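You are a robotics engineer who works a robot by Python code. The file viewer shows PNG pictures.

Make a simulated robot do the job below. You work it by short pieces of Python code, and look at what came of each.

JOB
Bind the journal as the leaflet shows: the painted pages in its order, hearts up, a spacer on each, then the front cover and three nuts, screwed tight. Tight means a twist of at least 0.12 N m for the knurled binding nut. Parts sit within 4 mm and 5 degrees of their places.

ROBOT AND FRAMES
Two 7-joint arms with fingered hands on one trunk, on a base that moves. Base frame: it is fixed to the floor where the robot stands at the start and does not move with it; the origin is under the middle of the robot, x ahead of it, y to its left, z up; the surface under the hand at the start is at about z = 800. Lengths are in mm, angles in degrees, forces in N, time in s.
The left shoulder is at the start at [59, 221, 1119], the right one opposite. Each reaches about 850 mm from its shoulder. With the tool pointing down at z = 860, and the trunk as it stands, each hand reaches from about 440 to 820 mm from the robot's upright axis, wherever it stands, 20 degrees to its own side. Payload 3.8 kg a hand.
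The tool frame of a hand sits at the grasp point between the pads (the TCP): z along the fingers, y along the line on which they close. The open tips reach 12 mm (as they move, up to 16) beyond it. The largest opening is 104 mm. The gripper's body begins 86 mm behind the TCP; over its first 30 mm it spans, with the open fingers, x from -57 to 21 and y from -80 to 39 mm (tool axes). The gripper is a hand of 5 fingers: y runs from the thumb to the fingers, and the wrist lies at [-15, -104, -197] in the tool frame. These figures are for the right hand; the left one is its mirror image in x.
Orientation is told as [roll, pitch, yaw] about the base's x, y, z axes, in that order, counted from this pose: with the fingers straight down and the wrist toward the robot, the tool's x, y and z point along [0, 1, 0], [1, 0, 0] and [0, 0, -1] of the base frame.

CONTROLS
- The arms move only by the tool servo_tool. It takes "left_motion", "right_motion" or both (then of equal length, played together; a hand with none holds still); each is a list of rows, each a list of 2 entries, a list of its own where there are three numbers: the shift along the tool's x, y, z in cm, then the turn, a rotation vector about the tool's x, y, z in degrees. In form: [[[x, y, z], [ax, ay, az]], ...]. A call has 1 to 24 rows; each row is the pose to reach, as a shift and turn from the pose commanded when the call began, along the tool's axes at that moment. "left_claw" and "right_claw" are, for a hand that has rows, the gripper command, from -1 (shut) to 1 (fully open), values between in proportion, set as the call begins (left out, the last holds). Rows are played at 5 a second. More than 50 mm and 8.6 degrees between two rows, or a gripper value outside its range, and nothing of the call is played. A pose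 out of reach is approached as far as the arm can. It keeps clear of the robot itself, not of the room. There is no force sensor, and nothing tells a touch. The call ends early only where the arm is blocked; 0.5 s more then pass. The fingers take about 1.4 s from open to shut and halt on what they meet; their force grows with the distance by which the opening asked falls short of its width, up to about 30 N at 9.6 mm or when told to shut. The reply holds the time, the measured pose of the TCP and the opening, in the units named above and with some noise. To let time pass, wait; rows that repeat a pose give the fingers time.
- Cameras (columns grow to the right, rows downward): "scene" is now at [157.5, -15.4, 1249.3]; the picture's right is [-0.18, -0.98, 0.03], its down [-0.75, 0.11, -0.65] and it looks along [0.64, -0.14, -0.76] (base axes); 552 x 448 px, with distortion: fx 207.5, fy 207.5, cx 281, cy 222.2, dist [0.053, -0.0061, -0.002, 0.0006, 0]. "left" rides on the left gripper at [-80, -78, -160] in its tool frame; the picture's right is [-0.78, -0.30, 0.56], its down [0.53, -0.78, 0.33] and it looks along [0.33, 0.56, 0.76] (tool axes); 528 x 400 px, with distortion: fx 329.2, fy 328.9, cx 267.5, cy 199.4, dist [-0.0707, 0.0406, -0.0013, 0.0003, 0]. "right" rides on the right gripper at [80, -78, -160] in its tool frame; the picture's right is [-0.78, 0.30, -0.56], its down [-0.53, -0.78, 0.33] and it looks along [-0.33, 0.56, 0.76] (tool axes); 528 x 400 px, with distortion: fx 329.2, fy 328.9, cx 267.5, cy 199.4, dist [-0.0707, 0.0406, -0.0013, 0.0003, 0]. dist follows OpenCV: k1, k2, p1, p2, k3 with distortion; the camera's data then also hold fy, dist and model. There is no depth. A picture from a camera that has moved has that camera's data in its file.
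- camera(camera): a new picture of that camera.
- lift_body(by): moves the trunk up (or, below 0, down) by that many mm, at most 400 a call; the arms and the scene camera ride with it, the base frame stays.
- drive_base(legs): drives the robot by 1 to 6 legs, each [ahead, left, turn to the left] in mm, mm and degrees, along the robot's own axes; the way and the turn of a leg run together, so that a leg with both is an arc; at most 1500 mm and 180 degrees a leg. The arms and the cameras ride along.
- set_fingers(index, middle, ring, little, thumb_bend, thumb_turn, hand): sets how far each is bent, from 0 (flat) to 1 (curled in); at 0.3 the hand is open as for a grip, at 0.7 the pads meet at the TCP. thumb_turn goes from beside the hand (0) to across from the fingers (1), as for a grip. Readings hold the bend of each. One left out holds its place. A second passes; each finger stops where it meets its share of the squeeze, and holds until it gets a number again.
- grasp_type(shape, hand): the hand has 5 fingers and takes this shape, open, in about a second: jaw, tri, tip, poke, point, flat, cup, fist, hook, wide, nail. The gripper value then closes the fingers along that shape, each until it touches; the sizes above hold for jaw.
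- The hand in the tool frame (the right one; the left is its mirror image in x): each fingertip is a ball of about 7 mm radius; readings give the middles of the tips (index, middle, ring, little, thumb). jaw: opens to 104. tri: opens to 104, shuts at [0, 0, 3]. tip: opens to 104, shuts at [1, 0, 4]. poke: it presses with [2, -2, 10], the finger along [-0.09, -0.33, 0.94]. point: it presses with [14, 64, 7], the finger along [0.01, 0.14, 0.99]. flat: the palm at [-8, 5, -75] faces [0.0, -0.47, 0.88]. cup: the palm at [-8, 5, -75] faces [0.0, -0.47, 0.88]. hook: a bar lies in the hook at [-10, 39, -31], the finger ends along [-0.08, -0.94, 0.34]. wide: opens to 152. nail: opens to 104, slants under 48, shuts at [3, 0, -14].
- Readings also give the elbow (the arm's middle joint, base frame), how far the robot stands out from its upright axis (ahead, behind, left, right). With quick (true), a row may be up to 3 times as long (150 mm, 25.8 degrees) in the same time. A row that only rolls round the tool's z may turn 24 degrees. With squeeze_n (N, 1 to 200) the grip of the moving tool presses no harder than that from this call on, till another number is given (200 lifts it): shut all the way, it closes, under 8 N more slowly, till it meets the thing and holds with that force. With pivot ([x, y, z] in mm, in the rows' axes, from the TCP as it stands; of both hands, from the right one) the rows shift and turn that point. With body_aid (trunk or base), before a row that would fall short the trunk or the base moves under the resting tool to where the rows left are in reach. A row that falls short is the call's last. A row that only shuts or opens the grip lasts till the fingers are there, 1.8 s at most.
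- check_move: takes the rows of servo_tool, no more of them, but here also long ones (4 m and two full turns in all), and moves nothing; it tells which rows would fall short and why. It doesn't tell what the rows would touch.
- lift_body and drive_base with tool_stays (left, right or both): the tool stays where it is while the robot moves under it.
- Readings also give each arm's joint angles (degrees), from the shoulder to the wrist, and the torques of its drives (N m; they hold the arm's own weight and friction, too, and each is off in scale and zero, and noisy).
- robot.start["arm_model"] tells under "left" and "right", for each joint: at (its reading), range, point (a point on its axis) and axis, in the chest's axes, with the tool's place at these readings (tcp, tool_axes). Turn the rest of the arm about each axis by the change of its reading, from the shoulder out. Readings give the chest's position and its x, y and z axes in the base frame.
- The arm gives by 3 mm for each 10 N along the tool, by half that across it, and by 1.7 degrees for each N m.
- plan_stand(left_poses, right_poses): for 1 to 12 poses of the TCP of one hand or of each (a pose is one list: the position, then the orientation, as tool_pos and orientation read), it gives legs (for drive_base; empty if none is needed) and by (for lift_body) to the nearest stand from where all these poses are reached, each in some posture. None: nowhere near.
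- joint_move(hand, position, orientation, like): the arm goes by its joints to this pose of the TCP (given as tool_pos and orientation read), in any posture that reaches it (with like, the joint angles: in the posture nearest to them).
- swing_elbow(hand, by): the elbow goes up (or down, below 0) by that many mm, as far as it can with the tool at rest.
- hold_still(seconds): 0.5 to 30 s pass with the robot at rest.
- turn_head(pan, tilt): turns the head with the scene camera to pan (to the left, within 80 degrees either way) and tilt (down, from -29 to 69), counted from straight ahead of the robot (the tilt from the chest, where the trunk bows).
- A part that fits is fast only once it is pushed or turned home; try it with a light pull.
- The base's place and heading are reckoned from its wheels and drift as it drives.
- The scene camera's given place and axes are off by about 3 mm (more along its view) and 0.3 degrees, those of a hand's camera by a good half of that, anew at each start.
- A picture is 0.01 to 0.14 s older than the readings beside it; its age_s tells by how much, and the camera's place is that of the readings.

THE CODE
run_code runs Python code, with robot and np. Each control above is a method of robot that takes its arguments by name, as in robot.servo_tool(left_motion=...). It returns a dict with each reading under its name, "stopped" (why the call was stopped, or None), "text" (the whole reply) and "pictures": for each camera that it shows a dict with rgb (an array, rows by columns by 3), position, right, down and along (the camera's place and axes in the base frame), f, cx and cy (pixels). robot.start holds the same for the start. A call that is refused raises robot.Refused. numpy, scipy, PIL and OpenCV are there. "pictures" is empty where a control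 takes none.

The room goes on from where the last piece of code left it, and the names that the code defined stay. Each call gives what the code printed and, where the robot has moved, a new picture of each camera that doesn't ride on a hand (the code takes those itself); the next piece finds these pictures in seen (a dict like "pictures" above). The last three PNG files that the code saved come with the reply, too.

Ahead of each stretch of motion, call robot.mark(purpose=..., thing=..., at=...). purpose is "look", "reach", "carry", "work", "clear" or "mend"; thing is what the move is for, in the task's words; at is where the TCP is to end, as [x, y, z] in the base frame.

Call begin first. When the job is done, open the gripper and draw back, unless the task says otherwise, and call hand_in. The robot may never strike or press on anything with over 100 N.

Request:
begin()

```text
The code runs in /workdir/runs/start0.
time: 0.0
left_tool_pos: [493.2, 349.0, 1134.9]
left_orientation: [0.0, 0.1, 0.1]
left_opening: 103.8
left_shape: jaw
left_bend: [0.3, 0.3, 0.3, 0.3, 0.3, 0.97]
left_fingertips: [[-6.1, 57.9, 3.1], [11.2, 58.9, 3.3], [27.3, 60.1, 0.7], [42.4, 56.5, -19.3], [0.0, -58.8, 2.0]]
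left_joint angles: [73.1, 58.8, -15.8, 106.9, 66.0, -110.1, 24.1]
left_joint torques: [11.26, 3.04, 5.69, 0.39, -0.26, 0.78, 0.01]
left_elbow: [215.3, 465.2, 1071.0]
right_tool_pos: [515.3, -86.7, 1064.9]
right_orientation: [-0.1, 0.0, 0.0]
right_opening: 103.8
right_shape: jaw
right_bend: [0.3, 0.3, 0.3, 0.3, 0.3, 0.97]
right_fingertips: [[5.8, 58.9, 2.5], [-11.2, 58.8, 3.5], [-28.4, 59.1, -0.3], [-43.7, 57.5, -19.0], [-0.4, -58.7, 2.4]]
right_joint angles: [95.5, 37.3, -60.5, 112.0, -119.4, 102.4, -117.2]
right_joint torques: [10.46, 0.95, 8.71, -0.33, -0.71, -0.33, 0.17]
right_elbow: [307.5, -380.1, 1116.4]
trunk travel left (down, up): [-200.0, 256.0]
robot x, y, heading: [-1.8, -0.7, -0.2]
stands out: [590.0, 316.0, 544.0, 451.0]
chest position: [20.9, -0.7, 1126.3]
chest axes: [[0.9851, 0.0, -0.1722], [0.0, 1.0, -0.0001], [0.1722, 0.0001, 0.9851]]
head pan, tilt: [-10.4, 39.4]
at 0 s; pictures: scene
```

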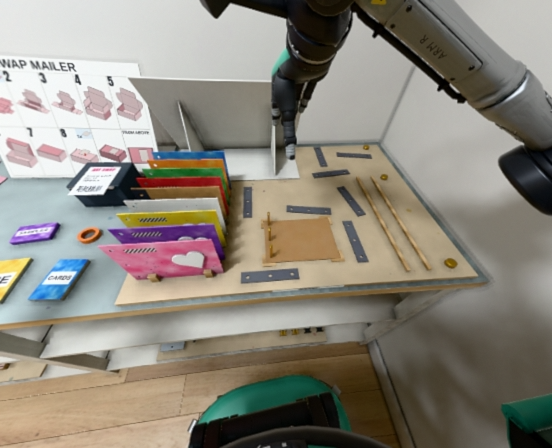

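```python
from PIL import Image
import cv2, json
print(robot.start.keys())
def save(p,name,scale=2):
    im=Image.fromarray(p['rgb'])
    im=im.resize((im.width*scale,im.height*scale),Image.LANCZOS)
    im.save(name)
P={}
for c in ['scene','left','right']:
    r=robot.camera(camera=c)
    P[c]=r['pictures'][c]
    print({k:v for k,v in P[c].items() if k!='rgb'})
    save(P[c],c+'.png',3 if c=='scene' else 2)
print(robot.start['arm_model'])
```

```text
dict_keys(['stopped', 'text', 'time', 'left_tool_pos', 'left_orientation', 'left_opening', 'left_shape', 'left_bend', 'left_fingertips', 'left_joint angles', 'left_joint torques', 'left_elbow', 'right_tool_pos', 'right_orientation', 'right_opening', 'right_shape', 'right_bend', 'right_fingertips', 'right_joint angles', 'right_joint torques', 'right_elbow', 'trunk travel left (down, up)', 'robot x, y, heading', 'stands out', 'chest position', 'chest axes', 'head pan, tilt', 'pictures', 'arm_model'])
{'position': array([ 157.5,  -15.4, 1249.3]), 'right': array([-0.1776, -0.9836,  0.0311]), 'down': array([-0.7485,  0.1145, -0.6531]), 'along': array([ 0.6389, -0.1393, -0.7566]), 'f': 207.5, 'cx': 281.0, 'cy': 222.2, 'fy': 207.5, 'dist': array([ 0.053 , -0.0061, -0.002 ,  0.0006,  0.    ]), 'model': 'radial', 'age_s': 0.035}
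{'position': array([ 415.6,  268.4, 1295.1]), 'right': array([-0.2948, -0.777 , -0.5562]), 'down': array([-0.7768,  0.5338, -0.334 ]), 'along': array([ 0.5565,  0.3336, -0.7609]), 'f': 329.2, 'cx': 267.5, 'cy': 199.4, 'fy': 328.9, 'dist': array([-0.0707,  0.0406, -0.0013,  0.0003,  0.    ]), 'model': 'radial', 'age_s': 0.023}
{'position': array([ 437. ,   -7. , 1224.8]), 'right': array([ 0.2966, -0.7766,  0.5557]), 'down': array([-0.7772, -0.5345, -0.3322]), 'along': array([ 0.5551, -0.3334, -0.762 ]), 'f': 329.2, 'cx': 267.5, 'cy': 199.4, 'fy': 328.9, 'dist': array([-0.0707,  0.0406, -0.0013,  0.0003,  0.    ]), 'model': 'radial', 'age_s': 0.039}
{'left': {'at': [73.11, 58.76, -15.76, 106.94, 66.0, -110.05, 24.13], 'range': [[-66.0, 170.0], [-23.0, 147.0], [-147.0, 147.0], [2.0, 144.0], [-164.0, 164.0], [-115.0, 115.0], [-172.0, 172.0]], 'point': [[39.6, 152.0, 0.2], [39.6, 221.0, 0.2], [83.1, 295.9, -13.0], [199.4, 466.5, -18.5], [253.0, 449.2, 74.9], [327.7, 363.6, 266.8], [367.9, 363.6, 229.2]], 'axis': [[0.0, -1.0, -0.0001], [0.2903, -0.0001, 0.9569], [-0.4963, -0.855, 0.1505], [0.7086, -0.4991, -0.4988], [-0.3353, 0.3838, -0.8604], [-0.2789, -0.9127, -0.2985], [-0.7304, -0.0002, 0.6831]], 'slides': [False, False, False, False, False, False, False], 'tcp': [464.6, 348.7, 90.5], 'tool_axes': [[-0.0003, 1.0, -0.0001], [0.9851, 0.0003, 0.1722], [0.1722, 0.0, -0.9851]]}, 'right': {'at': [95.5, 37.35, -60.5, 112.0, -119.43, 102.44, -117.16], 'range': [[-66.0, 170.0], [-23.0, 147.0], [-147.0, 147.0], [2.0, 144.0], [-164.0, 164.0], [-115.0, 115.0], [-172.0, 172.0]], 'point': [[39.6, -152.2, 0.2], [39.6, -221.2, 0.2], [109.0, -274.3, 6.9], [284.9, -377.9, 38.5], [327.3, -295.7, 96.2], [360.1, -101.9, 201.7], [400.3, -101.9, 164.1]], 'axis': [[0.0, -1.0, -0.0001], [0.0961, 0.0001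, -0.9954], [0.7913, -0.6066, 0.0763], [-0.3809, -0.3915, 0.8376], [0.1471, 0.8687, 0.4729], [-0.6078, 0.4566, -0.6497], [0.7303, 0.0002, -0.6831]], 'slides': [False, False, False, False, False, False, False], 'tcp': [496.9, -86.9, 25.4], 'tool_axes': [[-0.0001, 1.0, 0.0002], [0.9851, 0.0001, 0.1722], [0.1722, 0.0002, -0.9851]]}}
at 0 s; pictures: scene.png, left.png, right.png
```

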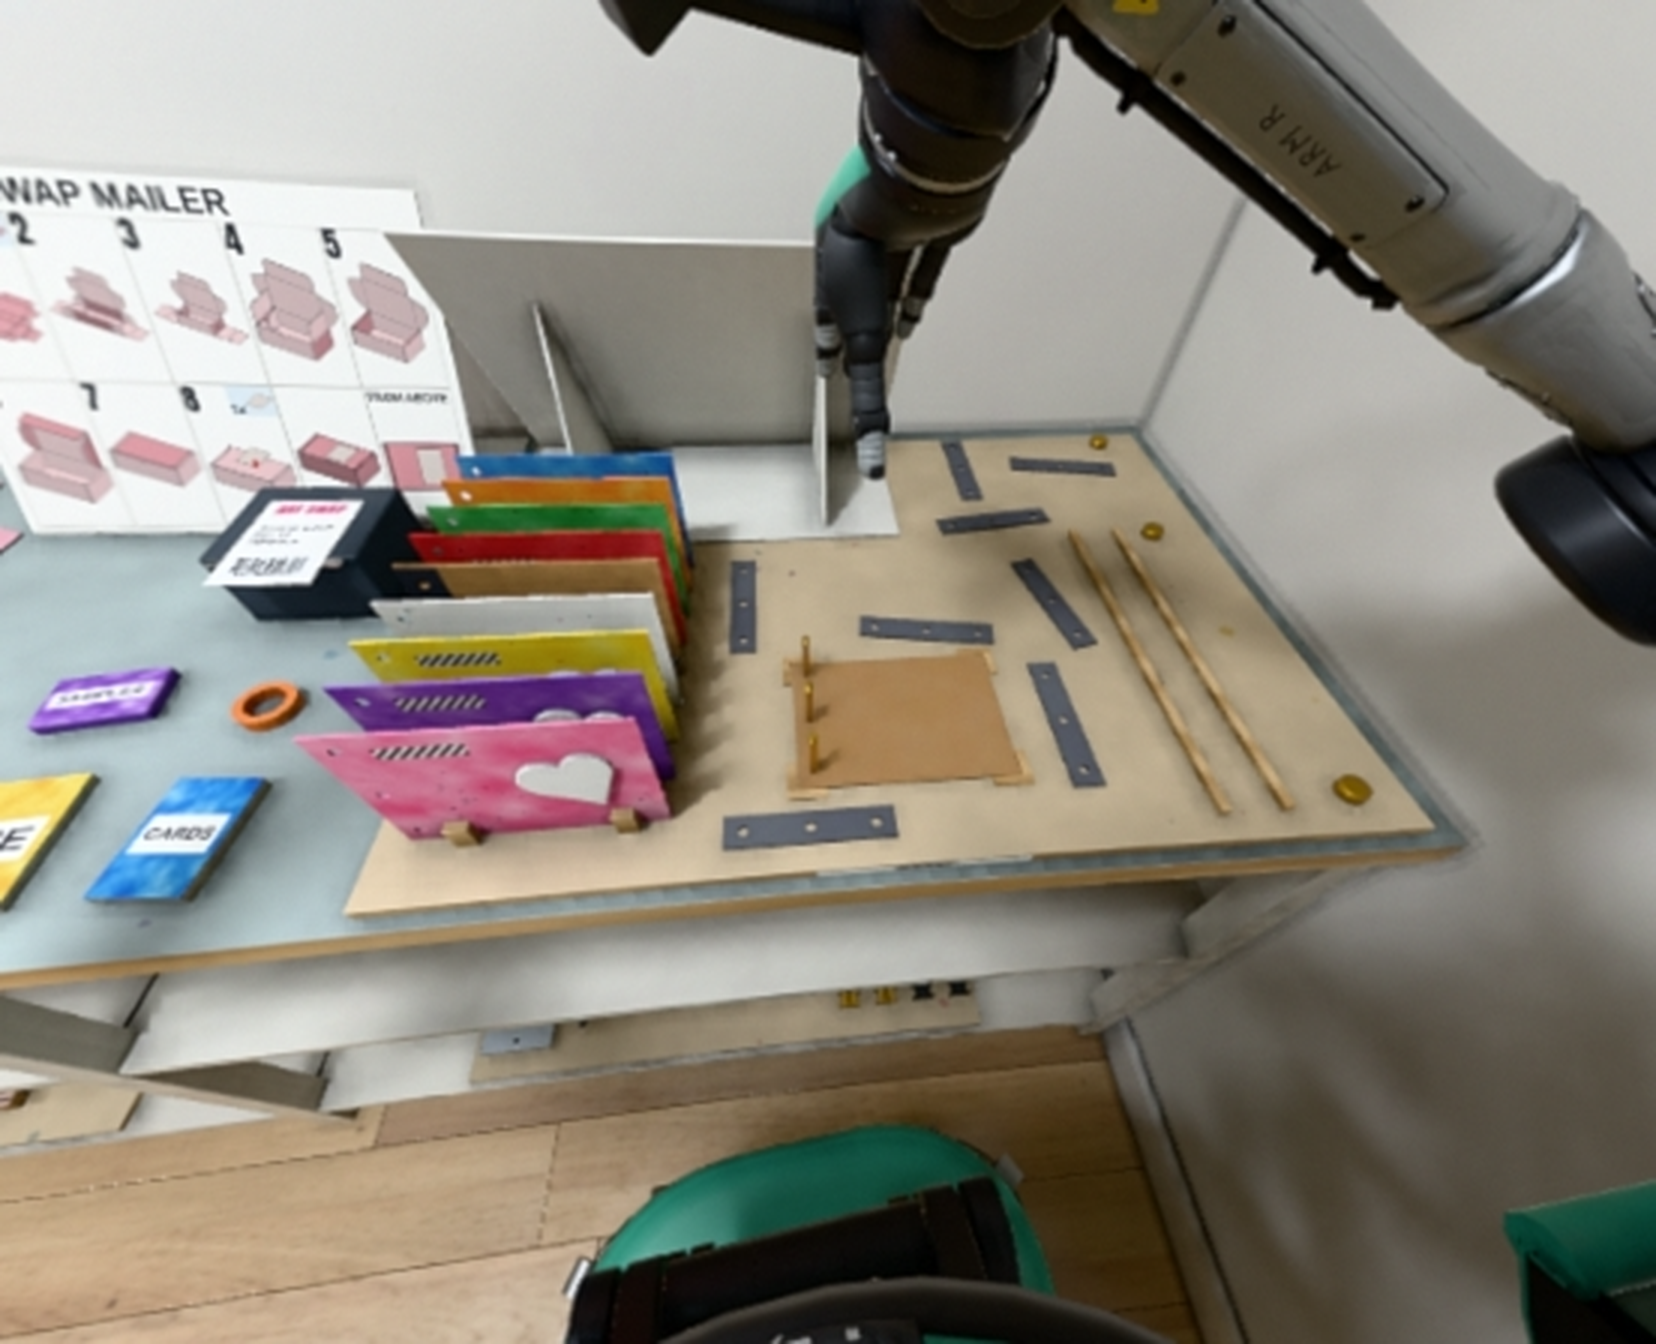

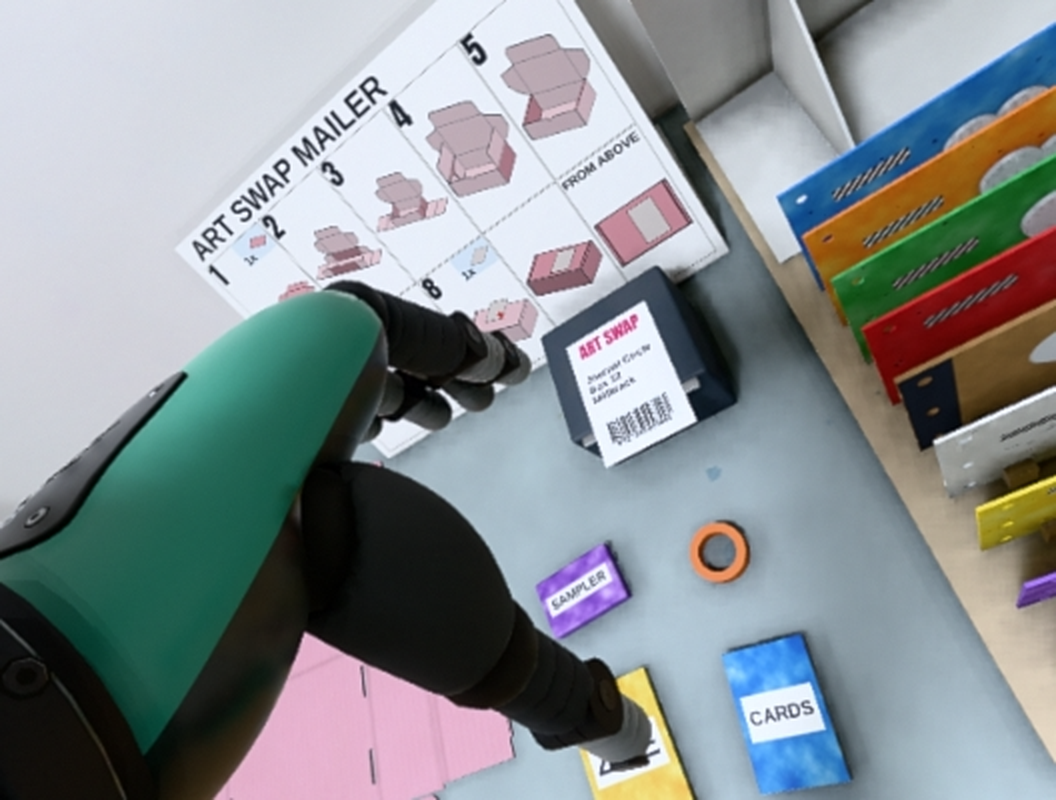

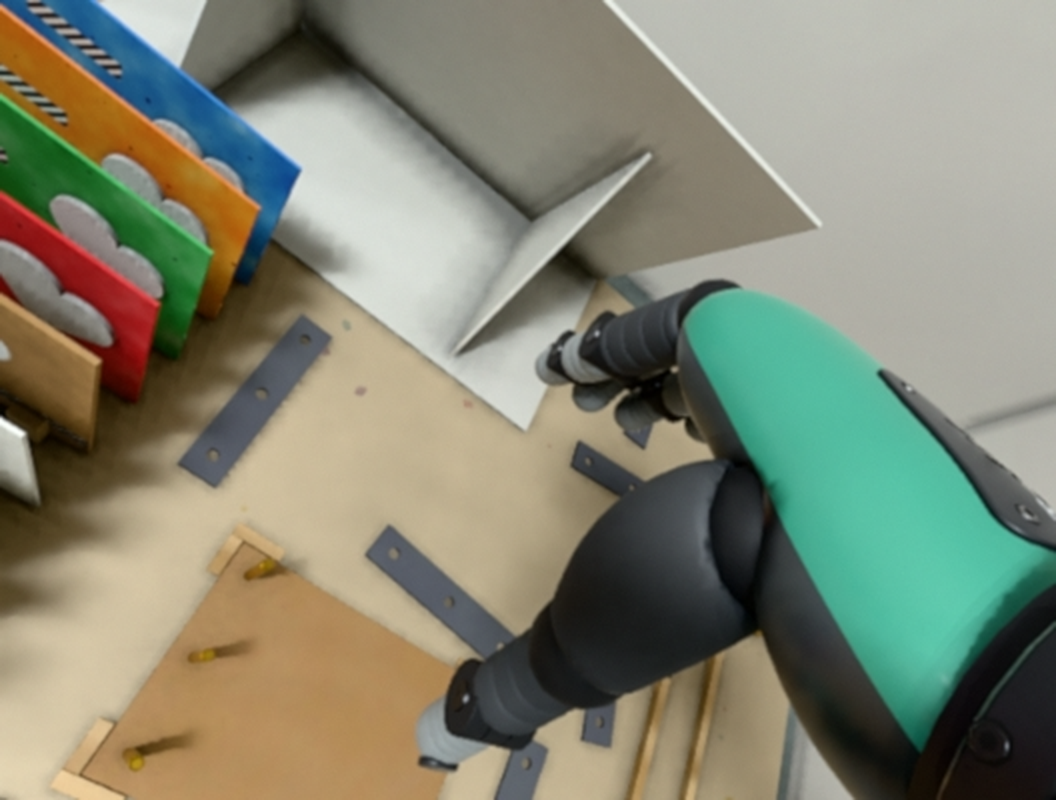

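```python
def K(p): return np.array([[p['f'],0,p['cx']],[0,p.get('fy',p['f']),p['cy']],[0,0,1.]])
def Rc(p): return np.array([p['right'],p['down'],p['along']],float)
def ray(p,uv):
    uv=np.array(uv,float).reshape(-1,1,2)
    n=cv2.undistortPointsIter(uv,K(p),np.array(p['dist'],float),None,None,(3,50,1e-9)).reshape(-1,2)
    d=np.c_[n,np.ones(len(n))]@Rc(p)
    return d/np.linalg.norm(d,axis=1,keepdims=True)
def onz(p,uv,z):
    d=ray(p,uv);o=np.array(p['position'],float)
    t=(z-o[2])/d[:,2]
    return (o+d*t[:,None]).squeeze()
def proj(p,X):
    X=np.array(X,float).reshape(-1,3)
    c=(X-np.array(p['position']))@Rc(p).T
    x=c[:,0]/c[:,2];y=c[:,1]/c[:,2]
    k1,k2,p1,p2,k3=p['dist'];r2=x*x+y*y
    f=1+k1*r2+k2*r2**2+k3*r2**3
    xd=x*f+2*p1*x*y+p2*(r2+2*x*x);yd=y*f+p1*(r2+2*y*y)+2*p2*x*y
    u=np.c_[p['f']*xd+p['cx'],p.get('fy',p['f'])*yd+p['cy']]
    u[(c[:,2]<=0)|(r2>4)]=-1e4
    return u.squeeze()
def tri(obs):
    A=np.zeros((3,3));b=np.zeros(3);L=[]
    for p,uv in obs:
        d=ray(p,uv)[0];o=np.array(p['position']);M=np.eye(3)-np.outer(d,d);A+=M;b+=M@o;L.append((M,o))
    X=np.linalg.solve(A,b)
    return X,[round(float(np.linalg.norm(M@(X-o))),1) for M,o in L]
def ortho(p,z,x0,x1,y0,y1,s=2,grid=50,name=None):
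    # picture up = +x, picture left = +y
    xs=np.arange(x1,x0,-1/s);ys=np.arange(y1,y0,-1/s)
    X,Y=np.meshgrid(xs,ys,indexing='ij')
    u=proj(p,np.c_[X.ravel(),Y.ravel(),np.full(X.size,z)]).reshape(*X.shape,2).astype(np.float32)
    im=cv2.remap(p['rgb'],u[...,0],u[...,1],cv2.INTER_CUBIC)
    im=np.ascontiguousarray(im)
    if grid:
        for x in np.arange(np.ceil(x0/grid)*grid,x1,grid):
            r=int(round((x1-x)*s));cv2.line(im,(0,r),(12,r),(255,0,0),1);cv2.putText(im,str(int(x)),(14,r+4),0,0.4,(255,0,0),1)
            for y in np.arange(np.ceil(y0/grid)*grid,y1,grid):
                c=int(round((y1-y)*s));cv2.drawMarker(im,(c,r),(255,0,0),cv2.MARKER_CROSS,5,1)
        for y in np.arange(np.ceil(y0/grid)*grid,y1,grid):
            c=int(round((y1-y)*s));cv2.line(im,(c,0),(c,12),(255,0,0),1);cv2.putText(im,str(int(y)),(c-12,24),0,0.4,(255,0,0),1)
    if name: Image.fromarray(im).save(name)
    return im
def crop(p,u0,v0,u1,v1,s,name,grid=10):
    im=cv2.resize(p['rgb'][v0:v1,u0:u1],None,fx=s,fy=s,interpolation=cv2.INTER_CUBIC)
    im=np.ascontiguousarray(im)
    if grid:
        for u in range((u0//grid+1)*grid,u1,grid):
            c=int((u-u0+.5)*s);cv2.line(im,(c,0),(c,8),(255,0,0),1);cv2.putText(im,str(u),(c-10,20),0,0.35,(255,0,0),1)
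        for v in range((v0//grid+1)*grid,v1,grid):
            r=int((v-v0+.5)*s);cv2.line(im,(0,r),(8,r),(255,0,0),1);cv2.putText(im,str(v),(10,r+4),0,0.35,(255,0,0),1)
    Image.fromarray(im).save(name)
def avgpic(c,n=6):
    ps=[robot.camera(camera=c)['pictures'][c] for i in range(n)]
    p=dict(ps[-1]);p['rgb']=np.clip(np.mean([q['rgb'].astype(float) for q in ps],0)+.5,0,255).astype(np.uint8)
    for k in ['position','right','down','along']: p[k]=np.mean([q[k] for q in ps],0)
    return p
S0=avgpic('scene');R0=avgpic('right');L0=avgpic('left')
print(robot.camera(camera='scene')['text'])
ortho(S0,803,250,1000,-600,300,1.5,name='o1.png');
ortho(R0,803,250,1000,-600,300,1.5,name='o2.png');
crop(S0,90,130,300,300,6,'c1.png')
```

```text
taken
at 0 s; pictures: o1.png, o2.png, c1.png
```

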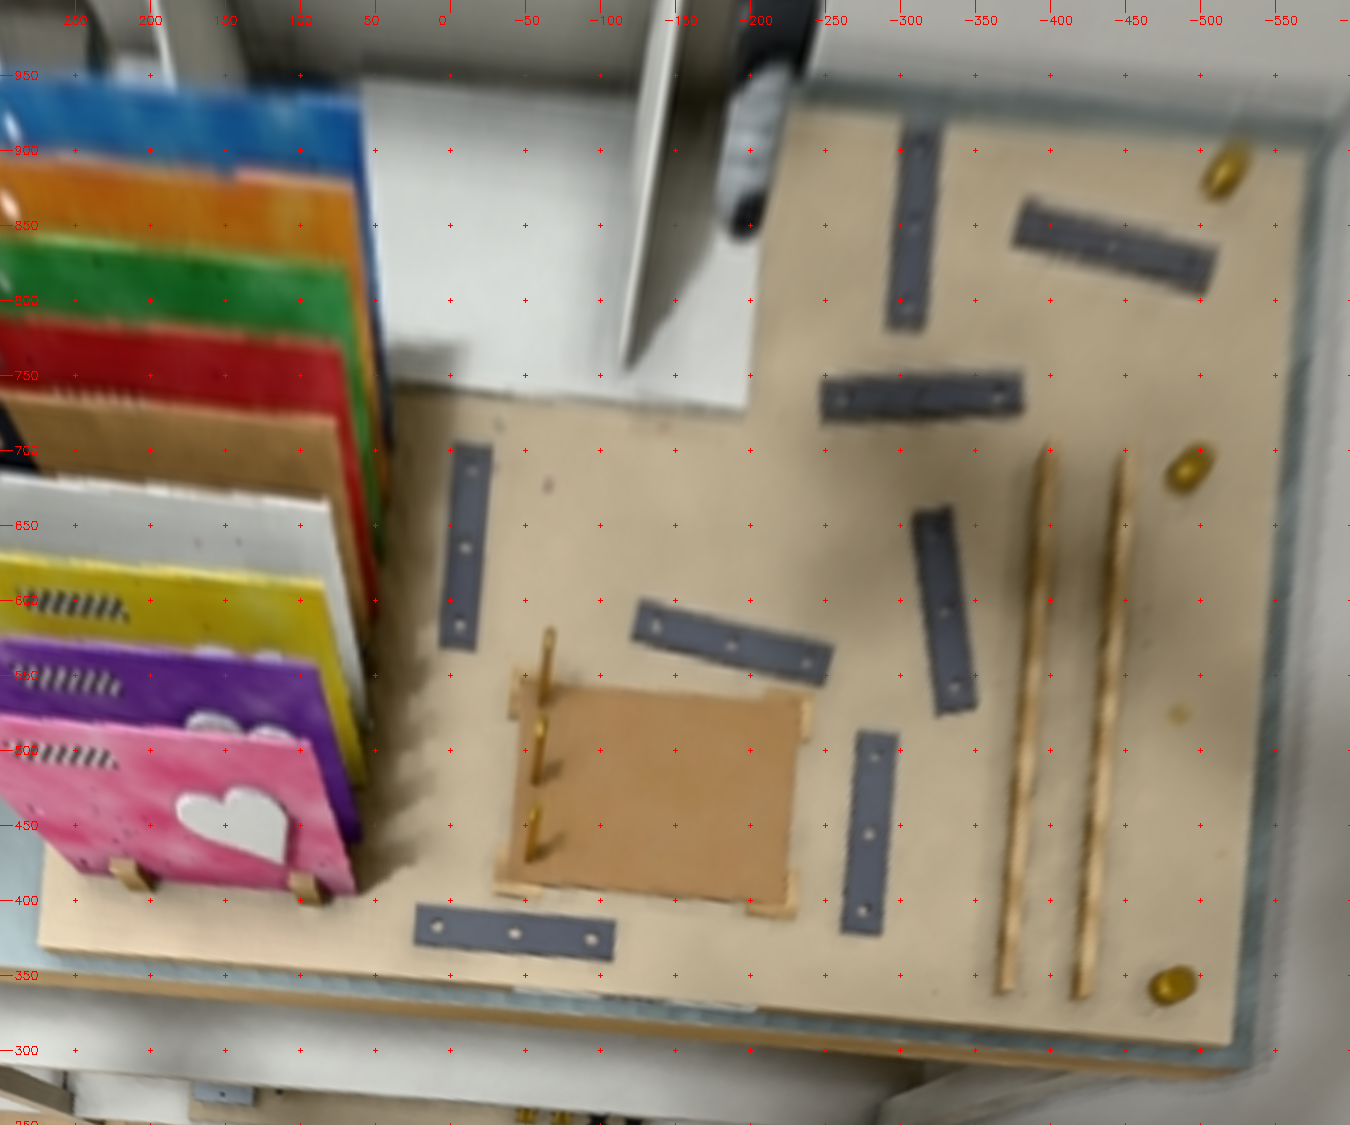

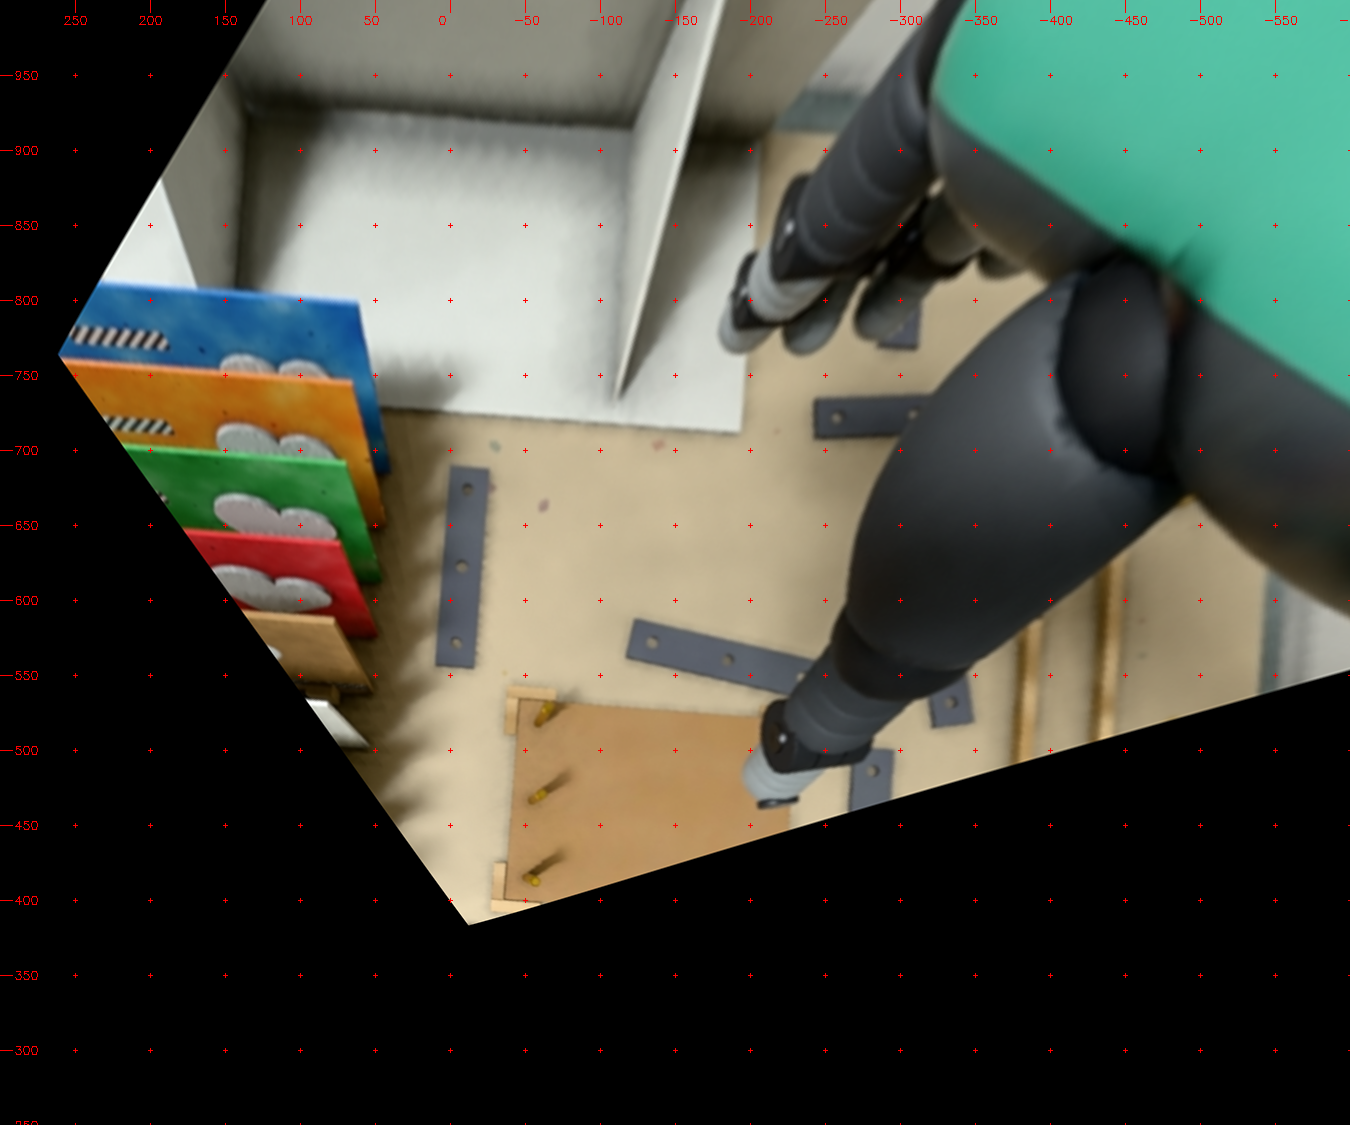

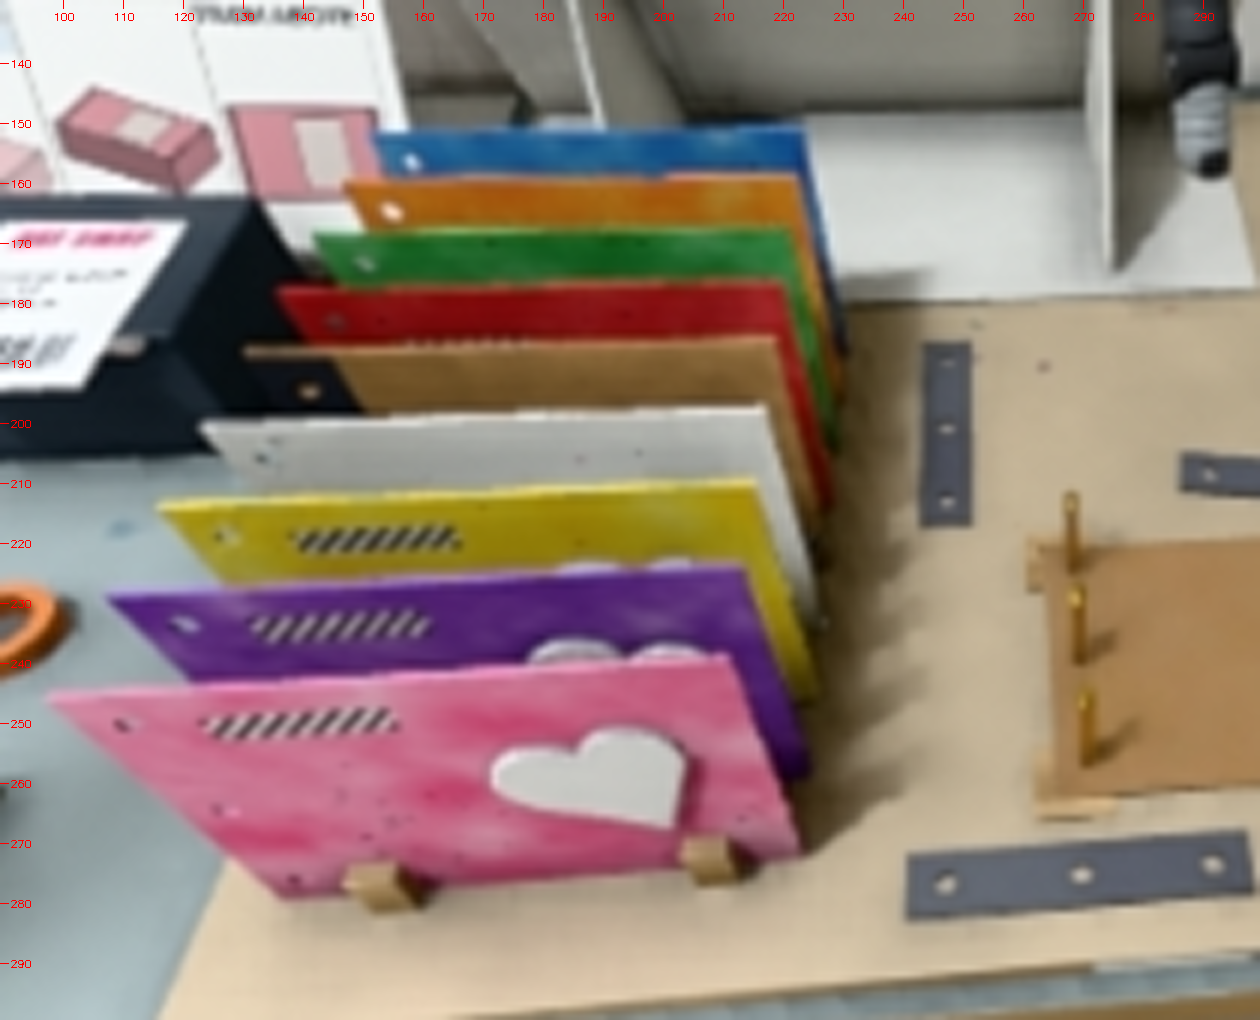

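```python
crop(R0,0,0,264,200,5,'c1.png')
crop(R0,0,200,264,400,5,'c2.png')
crop(S0,230,130,400,300,7,'c3.png')
```

```text
at 0 s; pictures: c1.png, c2.png, c3.png
```

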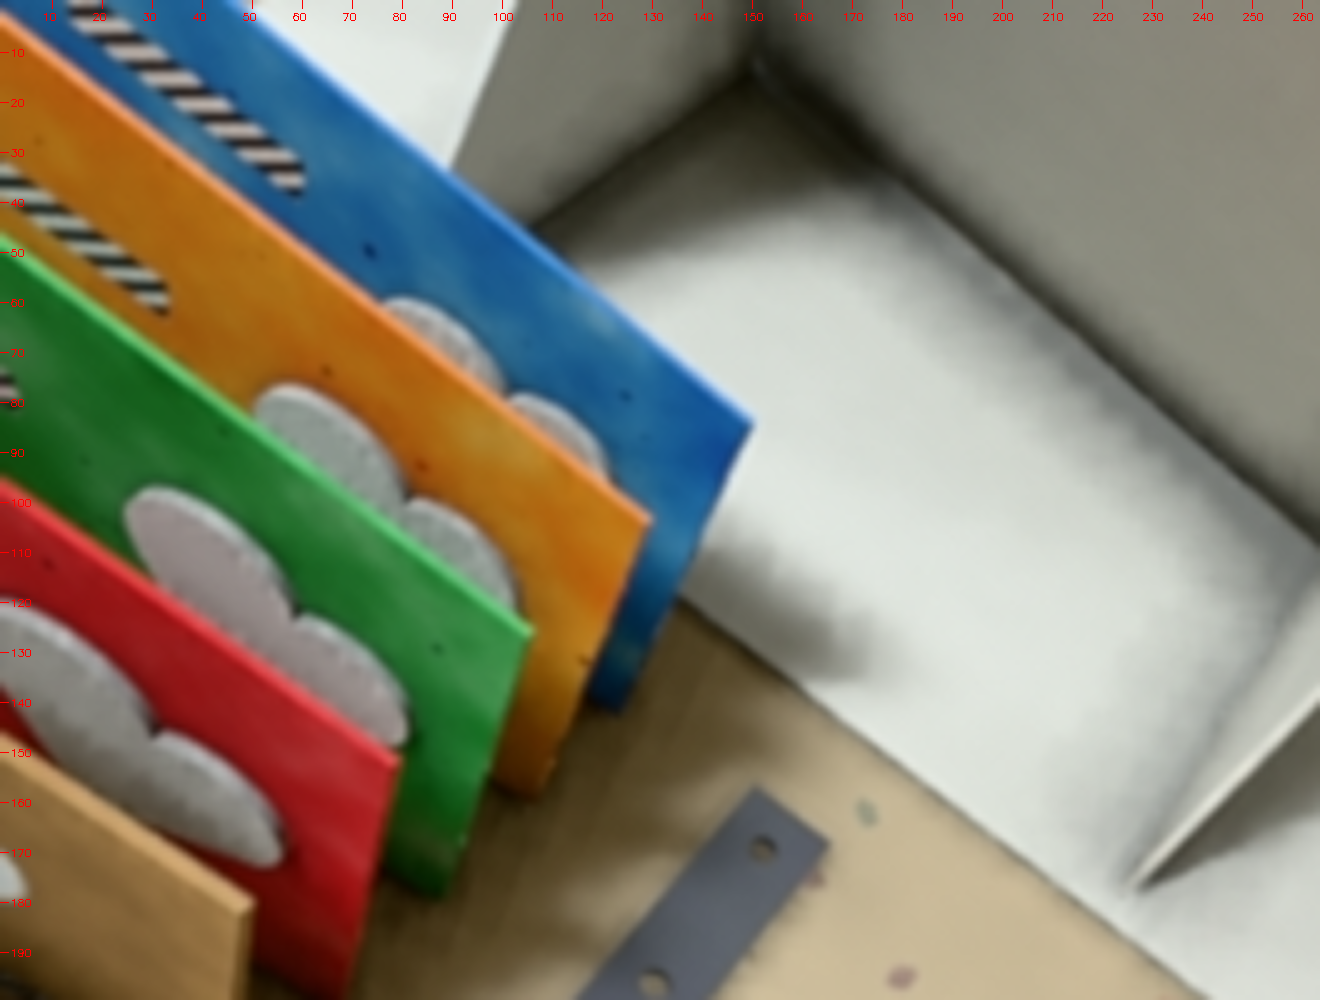

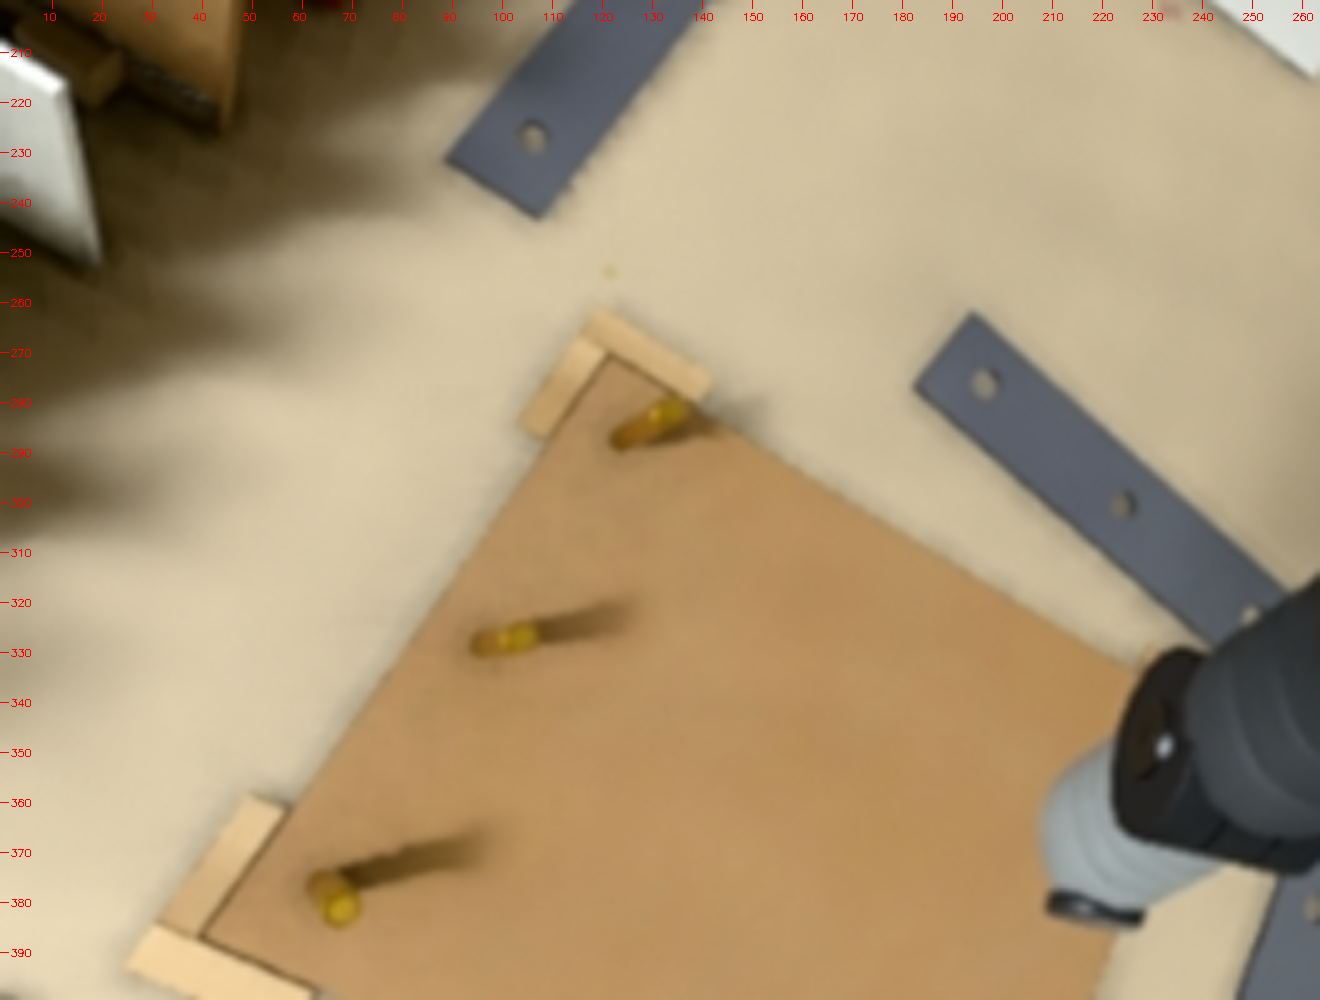

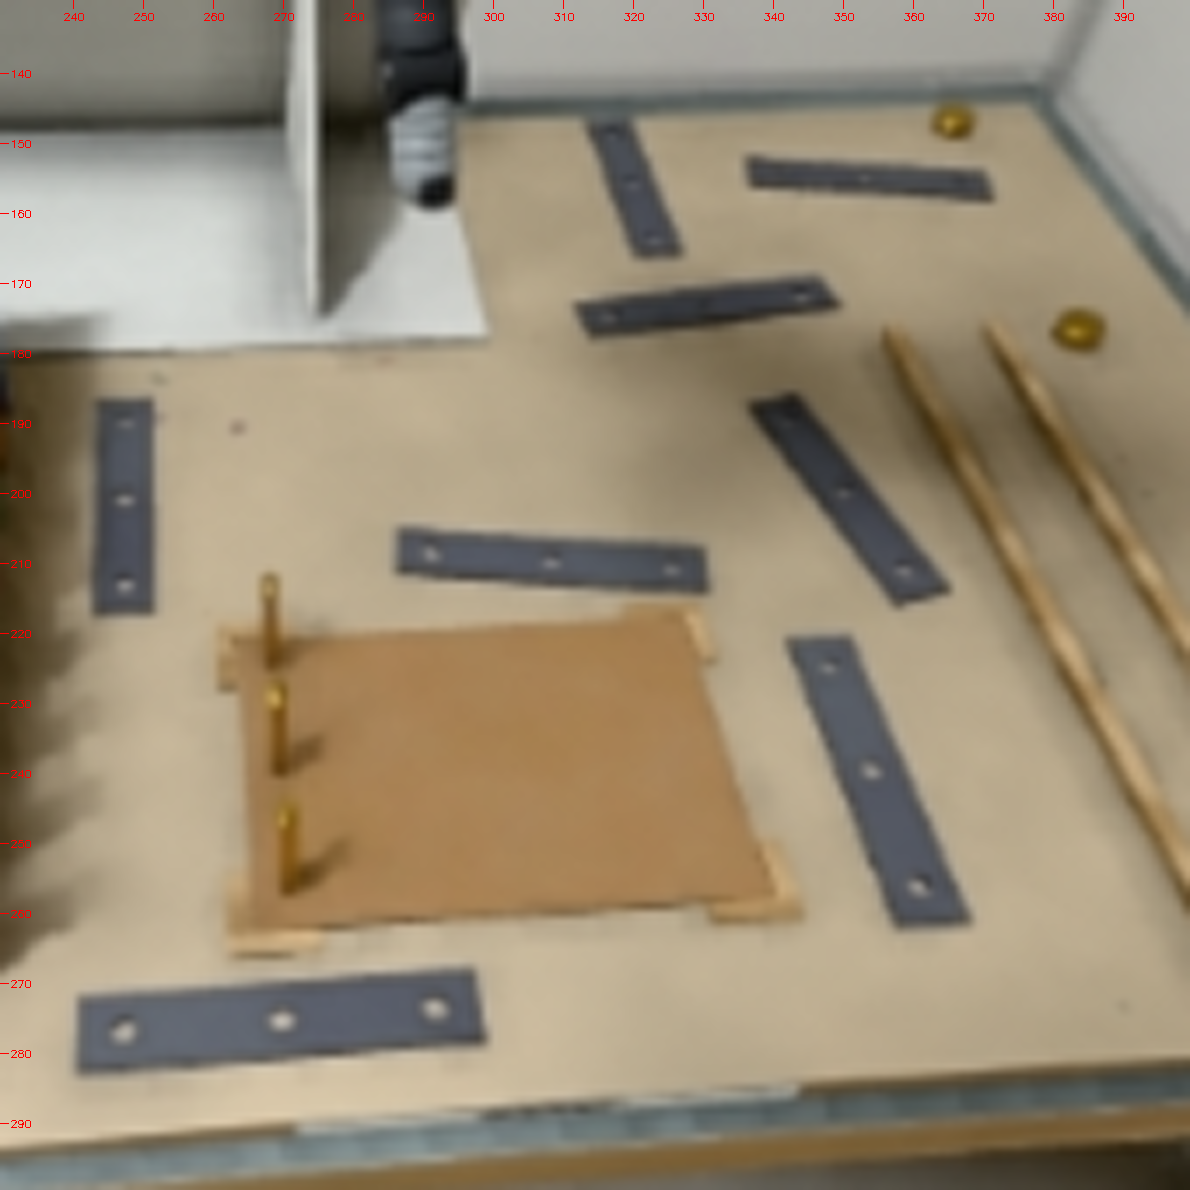

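```python
np.set_printoptions(precision=1,suppress=True,linewidth=150)
pts={'sp1h1':((247.4,190),(152.2,169)),'sp1h2':((247.3,200.8),(130.3,195.6)),'sp1h3':((247.3,213.2),(106.2,226.6)),
'sp2h1':((291,208.6),(196.5,276)),'sp2h2':((308.3,209.8),(224.2,300.3)),
'post1b':((268.5,224.3),(123.7,287)),'post1t':((268,212),(133.5,281.5)),
'post2b':((269.5,239.5),(95.5,328.2)),'post2t':((268.9,227.6),(104,326.5)),
'post3b':((271,256.5),(64,376.5)),'post3t':((270.2,245.2),(67.7,381)),
'blueTR':((223.5,150.5),(150,84)),'orangeTR':((222.3,158.5),(129.5,103)),'greenTR':((221,167.8),(106,125.5)),'redTR':((220,176.3),(79.3,152)),'coverTR':((218.7,186),(50,180.5)),'whiteTR':((217,197.3),(12.7,216.5)),
'basecorner':((299.3,177.5),(262.5,215)),'gus':((275,175),(227,177.5))}
for k,(a,b) in pts.items():
    print(k,*tri([(S0,a),(R0,b)]))
print('board top right ray', R0['position'], ray(R0,(410.5,113)))
crop(S0,100,40,330,200,5,'c1.png')
crop(L0,290,0,528,320,4,'c2.png')
```

```text
sp1h1 [664.  -12.6 822. ] [1.6, 1.6]
sp1h2 [614.9  -8.6 822.7] [1.7, 1.7]
sp1h3 [566.5  -5.2 820.8] [1.3, 1.3]
sp2h1 [ 567.4 -131.1  819. ] [1.5, 1.5]
sp2h2 [ 556.8 -180.6  817. ] [1.5, 1.5]
post1b [514.6 -57.5 823.4] [1.8, 1.8]
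post1t [514.3 -57.1 871.6] [1.6, 1.6]
post2b [465.2 -53.2 822.5] [1.7, 1.7]
post2t [466.1 -53.2 869.2] [0.9, 0.9]
post3b [416.2 -50.2 821.4] [1.3, 1.3]
post3t [416.5 -49.3 868.5] [0.7, 0.7]
blueTR [666.2  35.3 957.1] [1.5, 1.5]
orangeTR [635.9  38.9 953.4] [1.2, 1.2]
greenTR [604.8  42.7 948. ] [0.9, 0.9]
redTR [568.   44.4 950.6] [0.9, 0.9]
coverTR [535.4  47.2 949.2] [0.9, 0.9]
whiteTR [499.3  50.3 948.7] [0.7, 0.7]
basecorner [ 700.  -186.6  823.5] [2.3, 2.3]
gus [ 715.5 -107.5  830.7] [1.9, 1.9]
board top right ray [ 437.    -7.  1224.8] [[ 0.8 -0.5 -0.4]]
at 0 s; pictures: c1.png, c2.png
```

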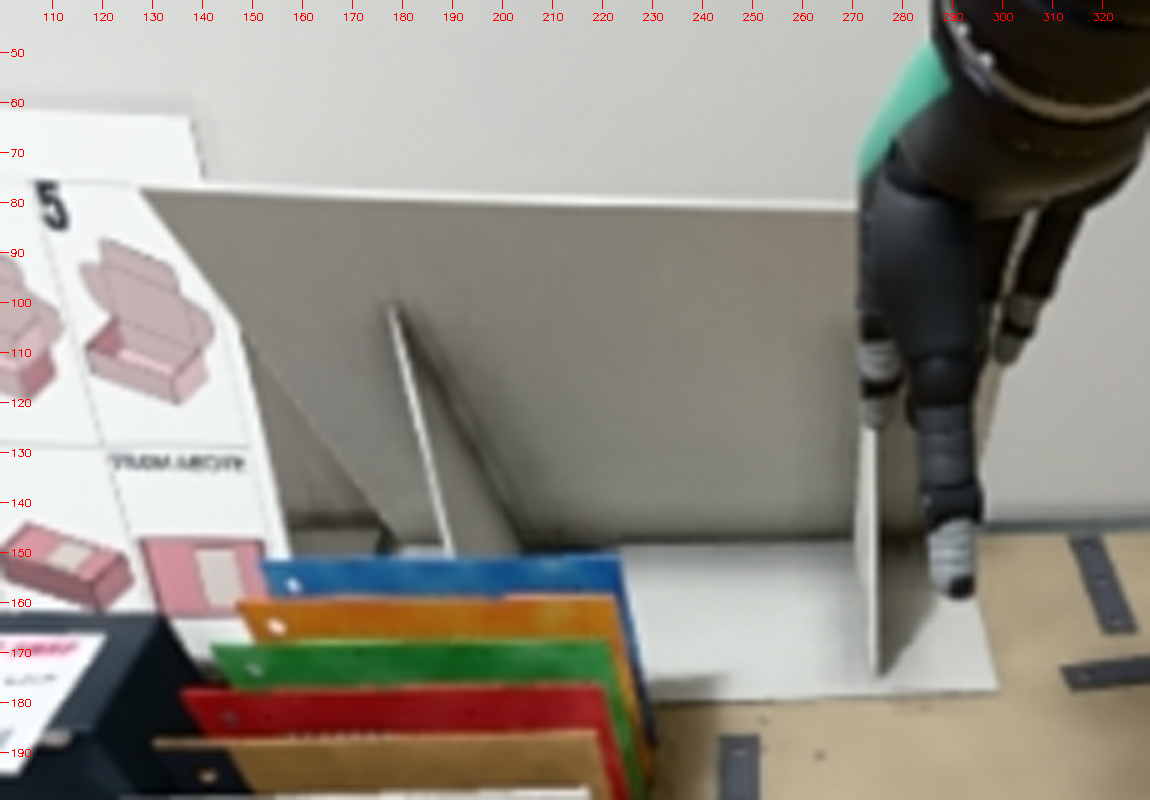

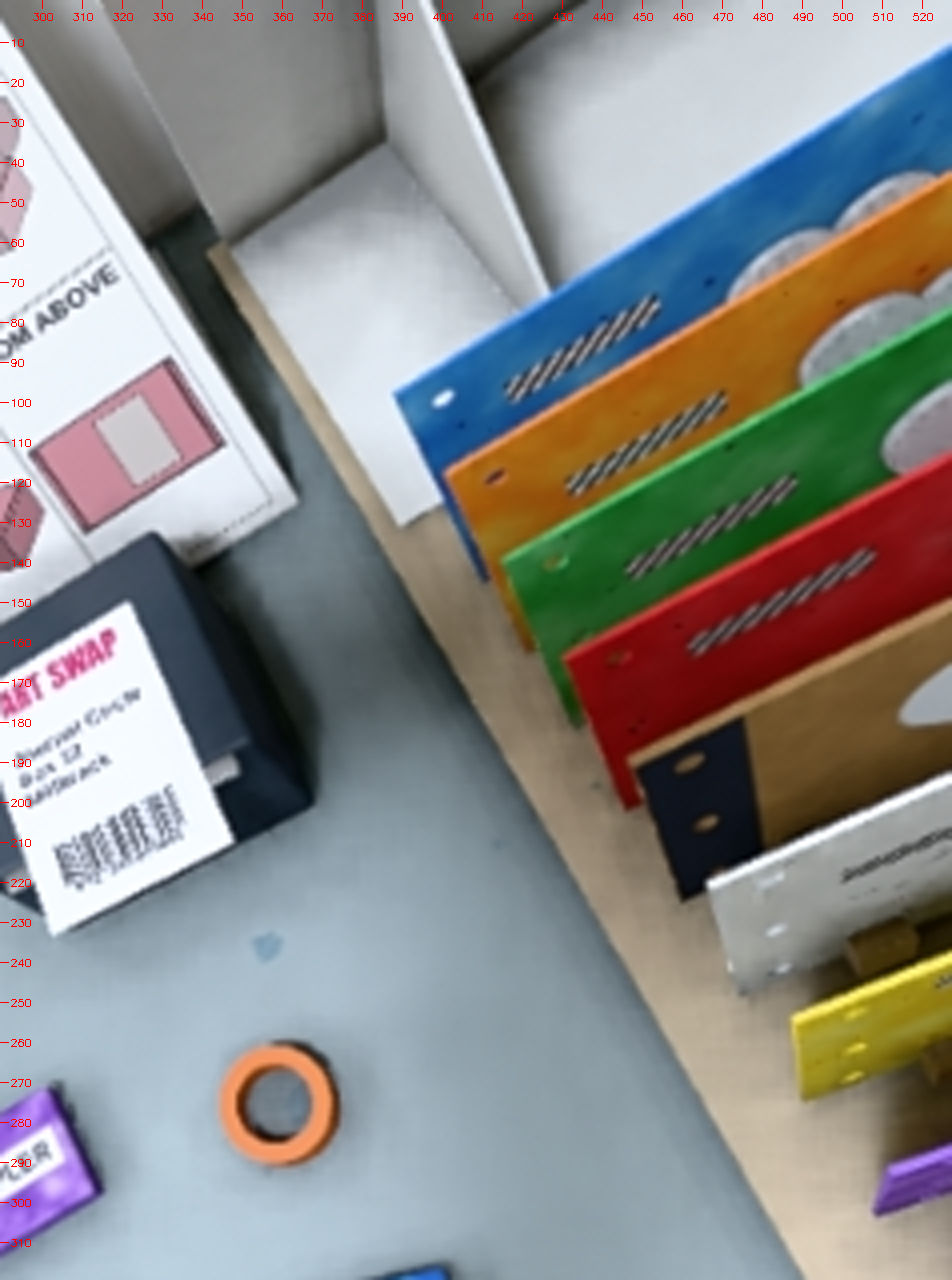

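```python
d1,d2=ray(S0,[(127.5,76.5),(270,80.5)]);n=np.cross(d1,d2)
o=R0['position'];
for uv in [(410.5,113),(305,0)]:
    d=ray(R0,uv)[0];t=n@(S0['position']-o)/(n@d);print('top',o+t*d)
print('bottom',onz(R0,[(151,13),(265,110),(298,139)],820))
print('bottomL',onz(L0,[(347,62),(389,131)],820))
print('wall',onz(S0,[(300,143),(378,141.5),(160,144)],808),onz(R0,[(306,139)],808),onz(L0,[(338,52)],808))
print('mat',onz(S0,[(115,305),(478,277),(378,144)],817))
print('table front',onz(S0,[(0,324),(490,282)],808))
print(robot.start['text'])
```

```text
top [ 722.3 -177.4 1087.9]
top [ 734.7  -32.9 1087.8]
bottom [[ 908.5  128.3  820. ]
 [ 895.3 -115.8  820. ]
 [ 889.4 -198.5  820. ]]
bottomL [[926.7 216.6 820. ]
 [738.1 232.2 820. ]]
wall [[ 945.7 -251.9  808. ]
 [ 910.3 -581.5  808. ]
 [ 995.5  297.6  808. ]] [ 917.6 -220.8  808. ] [979.7 216.7 808. ]
mat [[ 360.9  263.4  817. ]
 [ 295.8 -501.1  817. ]
 [ 876.3 -560.6  817. ]]
table front [[ 366.1  449.8  808. ]
 [ 284.2 -527.4  808. ]]
time: 0.0
left_tool_pos: [493.2, 349.0, 1134.9]
left_orientation: [0.0, 0.1, 0.1]
left_opening: 103.8
left_shape: jaw
left_bend: [0.3, 0.3, 0.3, 0.3, 0.3, 0.97]
left_fingertips: [[-6.1, 57.9, 3.1], [11.2, 58.9, 3.3], [27.3, 60.1, 0.7], [42.4, 56.5, -19.3], [0.0, -58.8, 2.0]]
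left_joint angles: [73.1, 58.8, -15.8, 106.9, 66.0, -110.1, 24.1]
left_joint torques: [11.26, 3.04, 5.69, 0.39, -0.26, 0.78, 0.01]
left_elbow: [215.3, 465.2, 1071.0]
right_tool_pos: [515.3, -86.7, 1064.9]
right_orientation: [-0.1, 0.0, 0.0]
right_opening: 103.8
right_shape: jaw
right_bend: [0.3, 0.3, 0.3, 0.3, 0.3, 0.97]
right_fingertips: [[5.8, 58.9, 2.5], [-11.2, 58.8, 3.5], [-28.4, 59.1, -0.3], [-43.7, 57.5, -19.0], [-0.4, -58.7, 2.4]]
right_joint angles: [95.5, 37.3, -60.5, 112.0, -119.4, 102.4, -117.2]
right_joint torques: [10.46, 0.95, 8.71, -0.33, -0.71, -0.33, 0.17]
right_elbow: [307.5, -380.1, 1116.4]
trunk travel left (down, up): [-200.0, 256.0]
robot x, y, heading: [-1.8, -0.7, -0.2]
stands out: [590.0, 316.0, 544.0, 451.0]
chest position: [20.9, -0.7, 1126.3]
chest axes: [[0.9851, 0.0, -0.1722], [0.0, 1.0, -0.0001], [0.1722, 0.0001, 0.9851]]
head pan, tilt: [-10.4, 39.4]
at 0 s; pictures: none, as the robot has not moved
```

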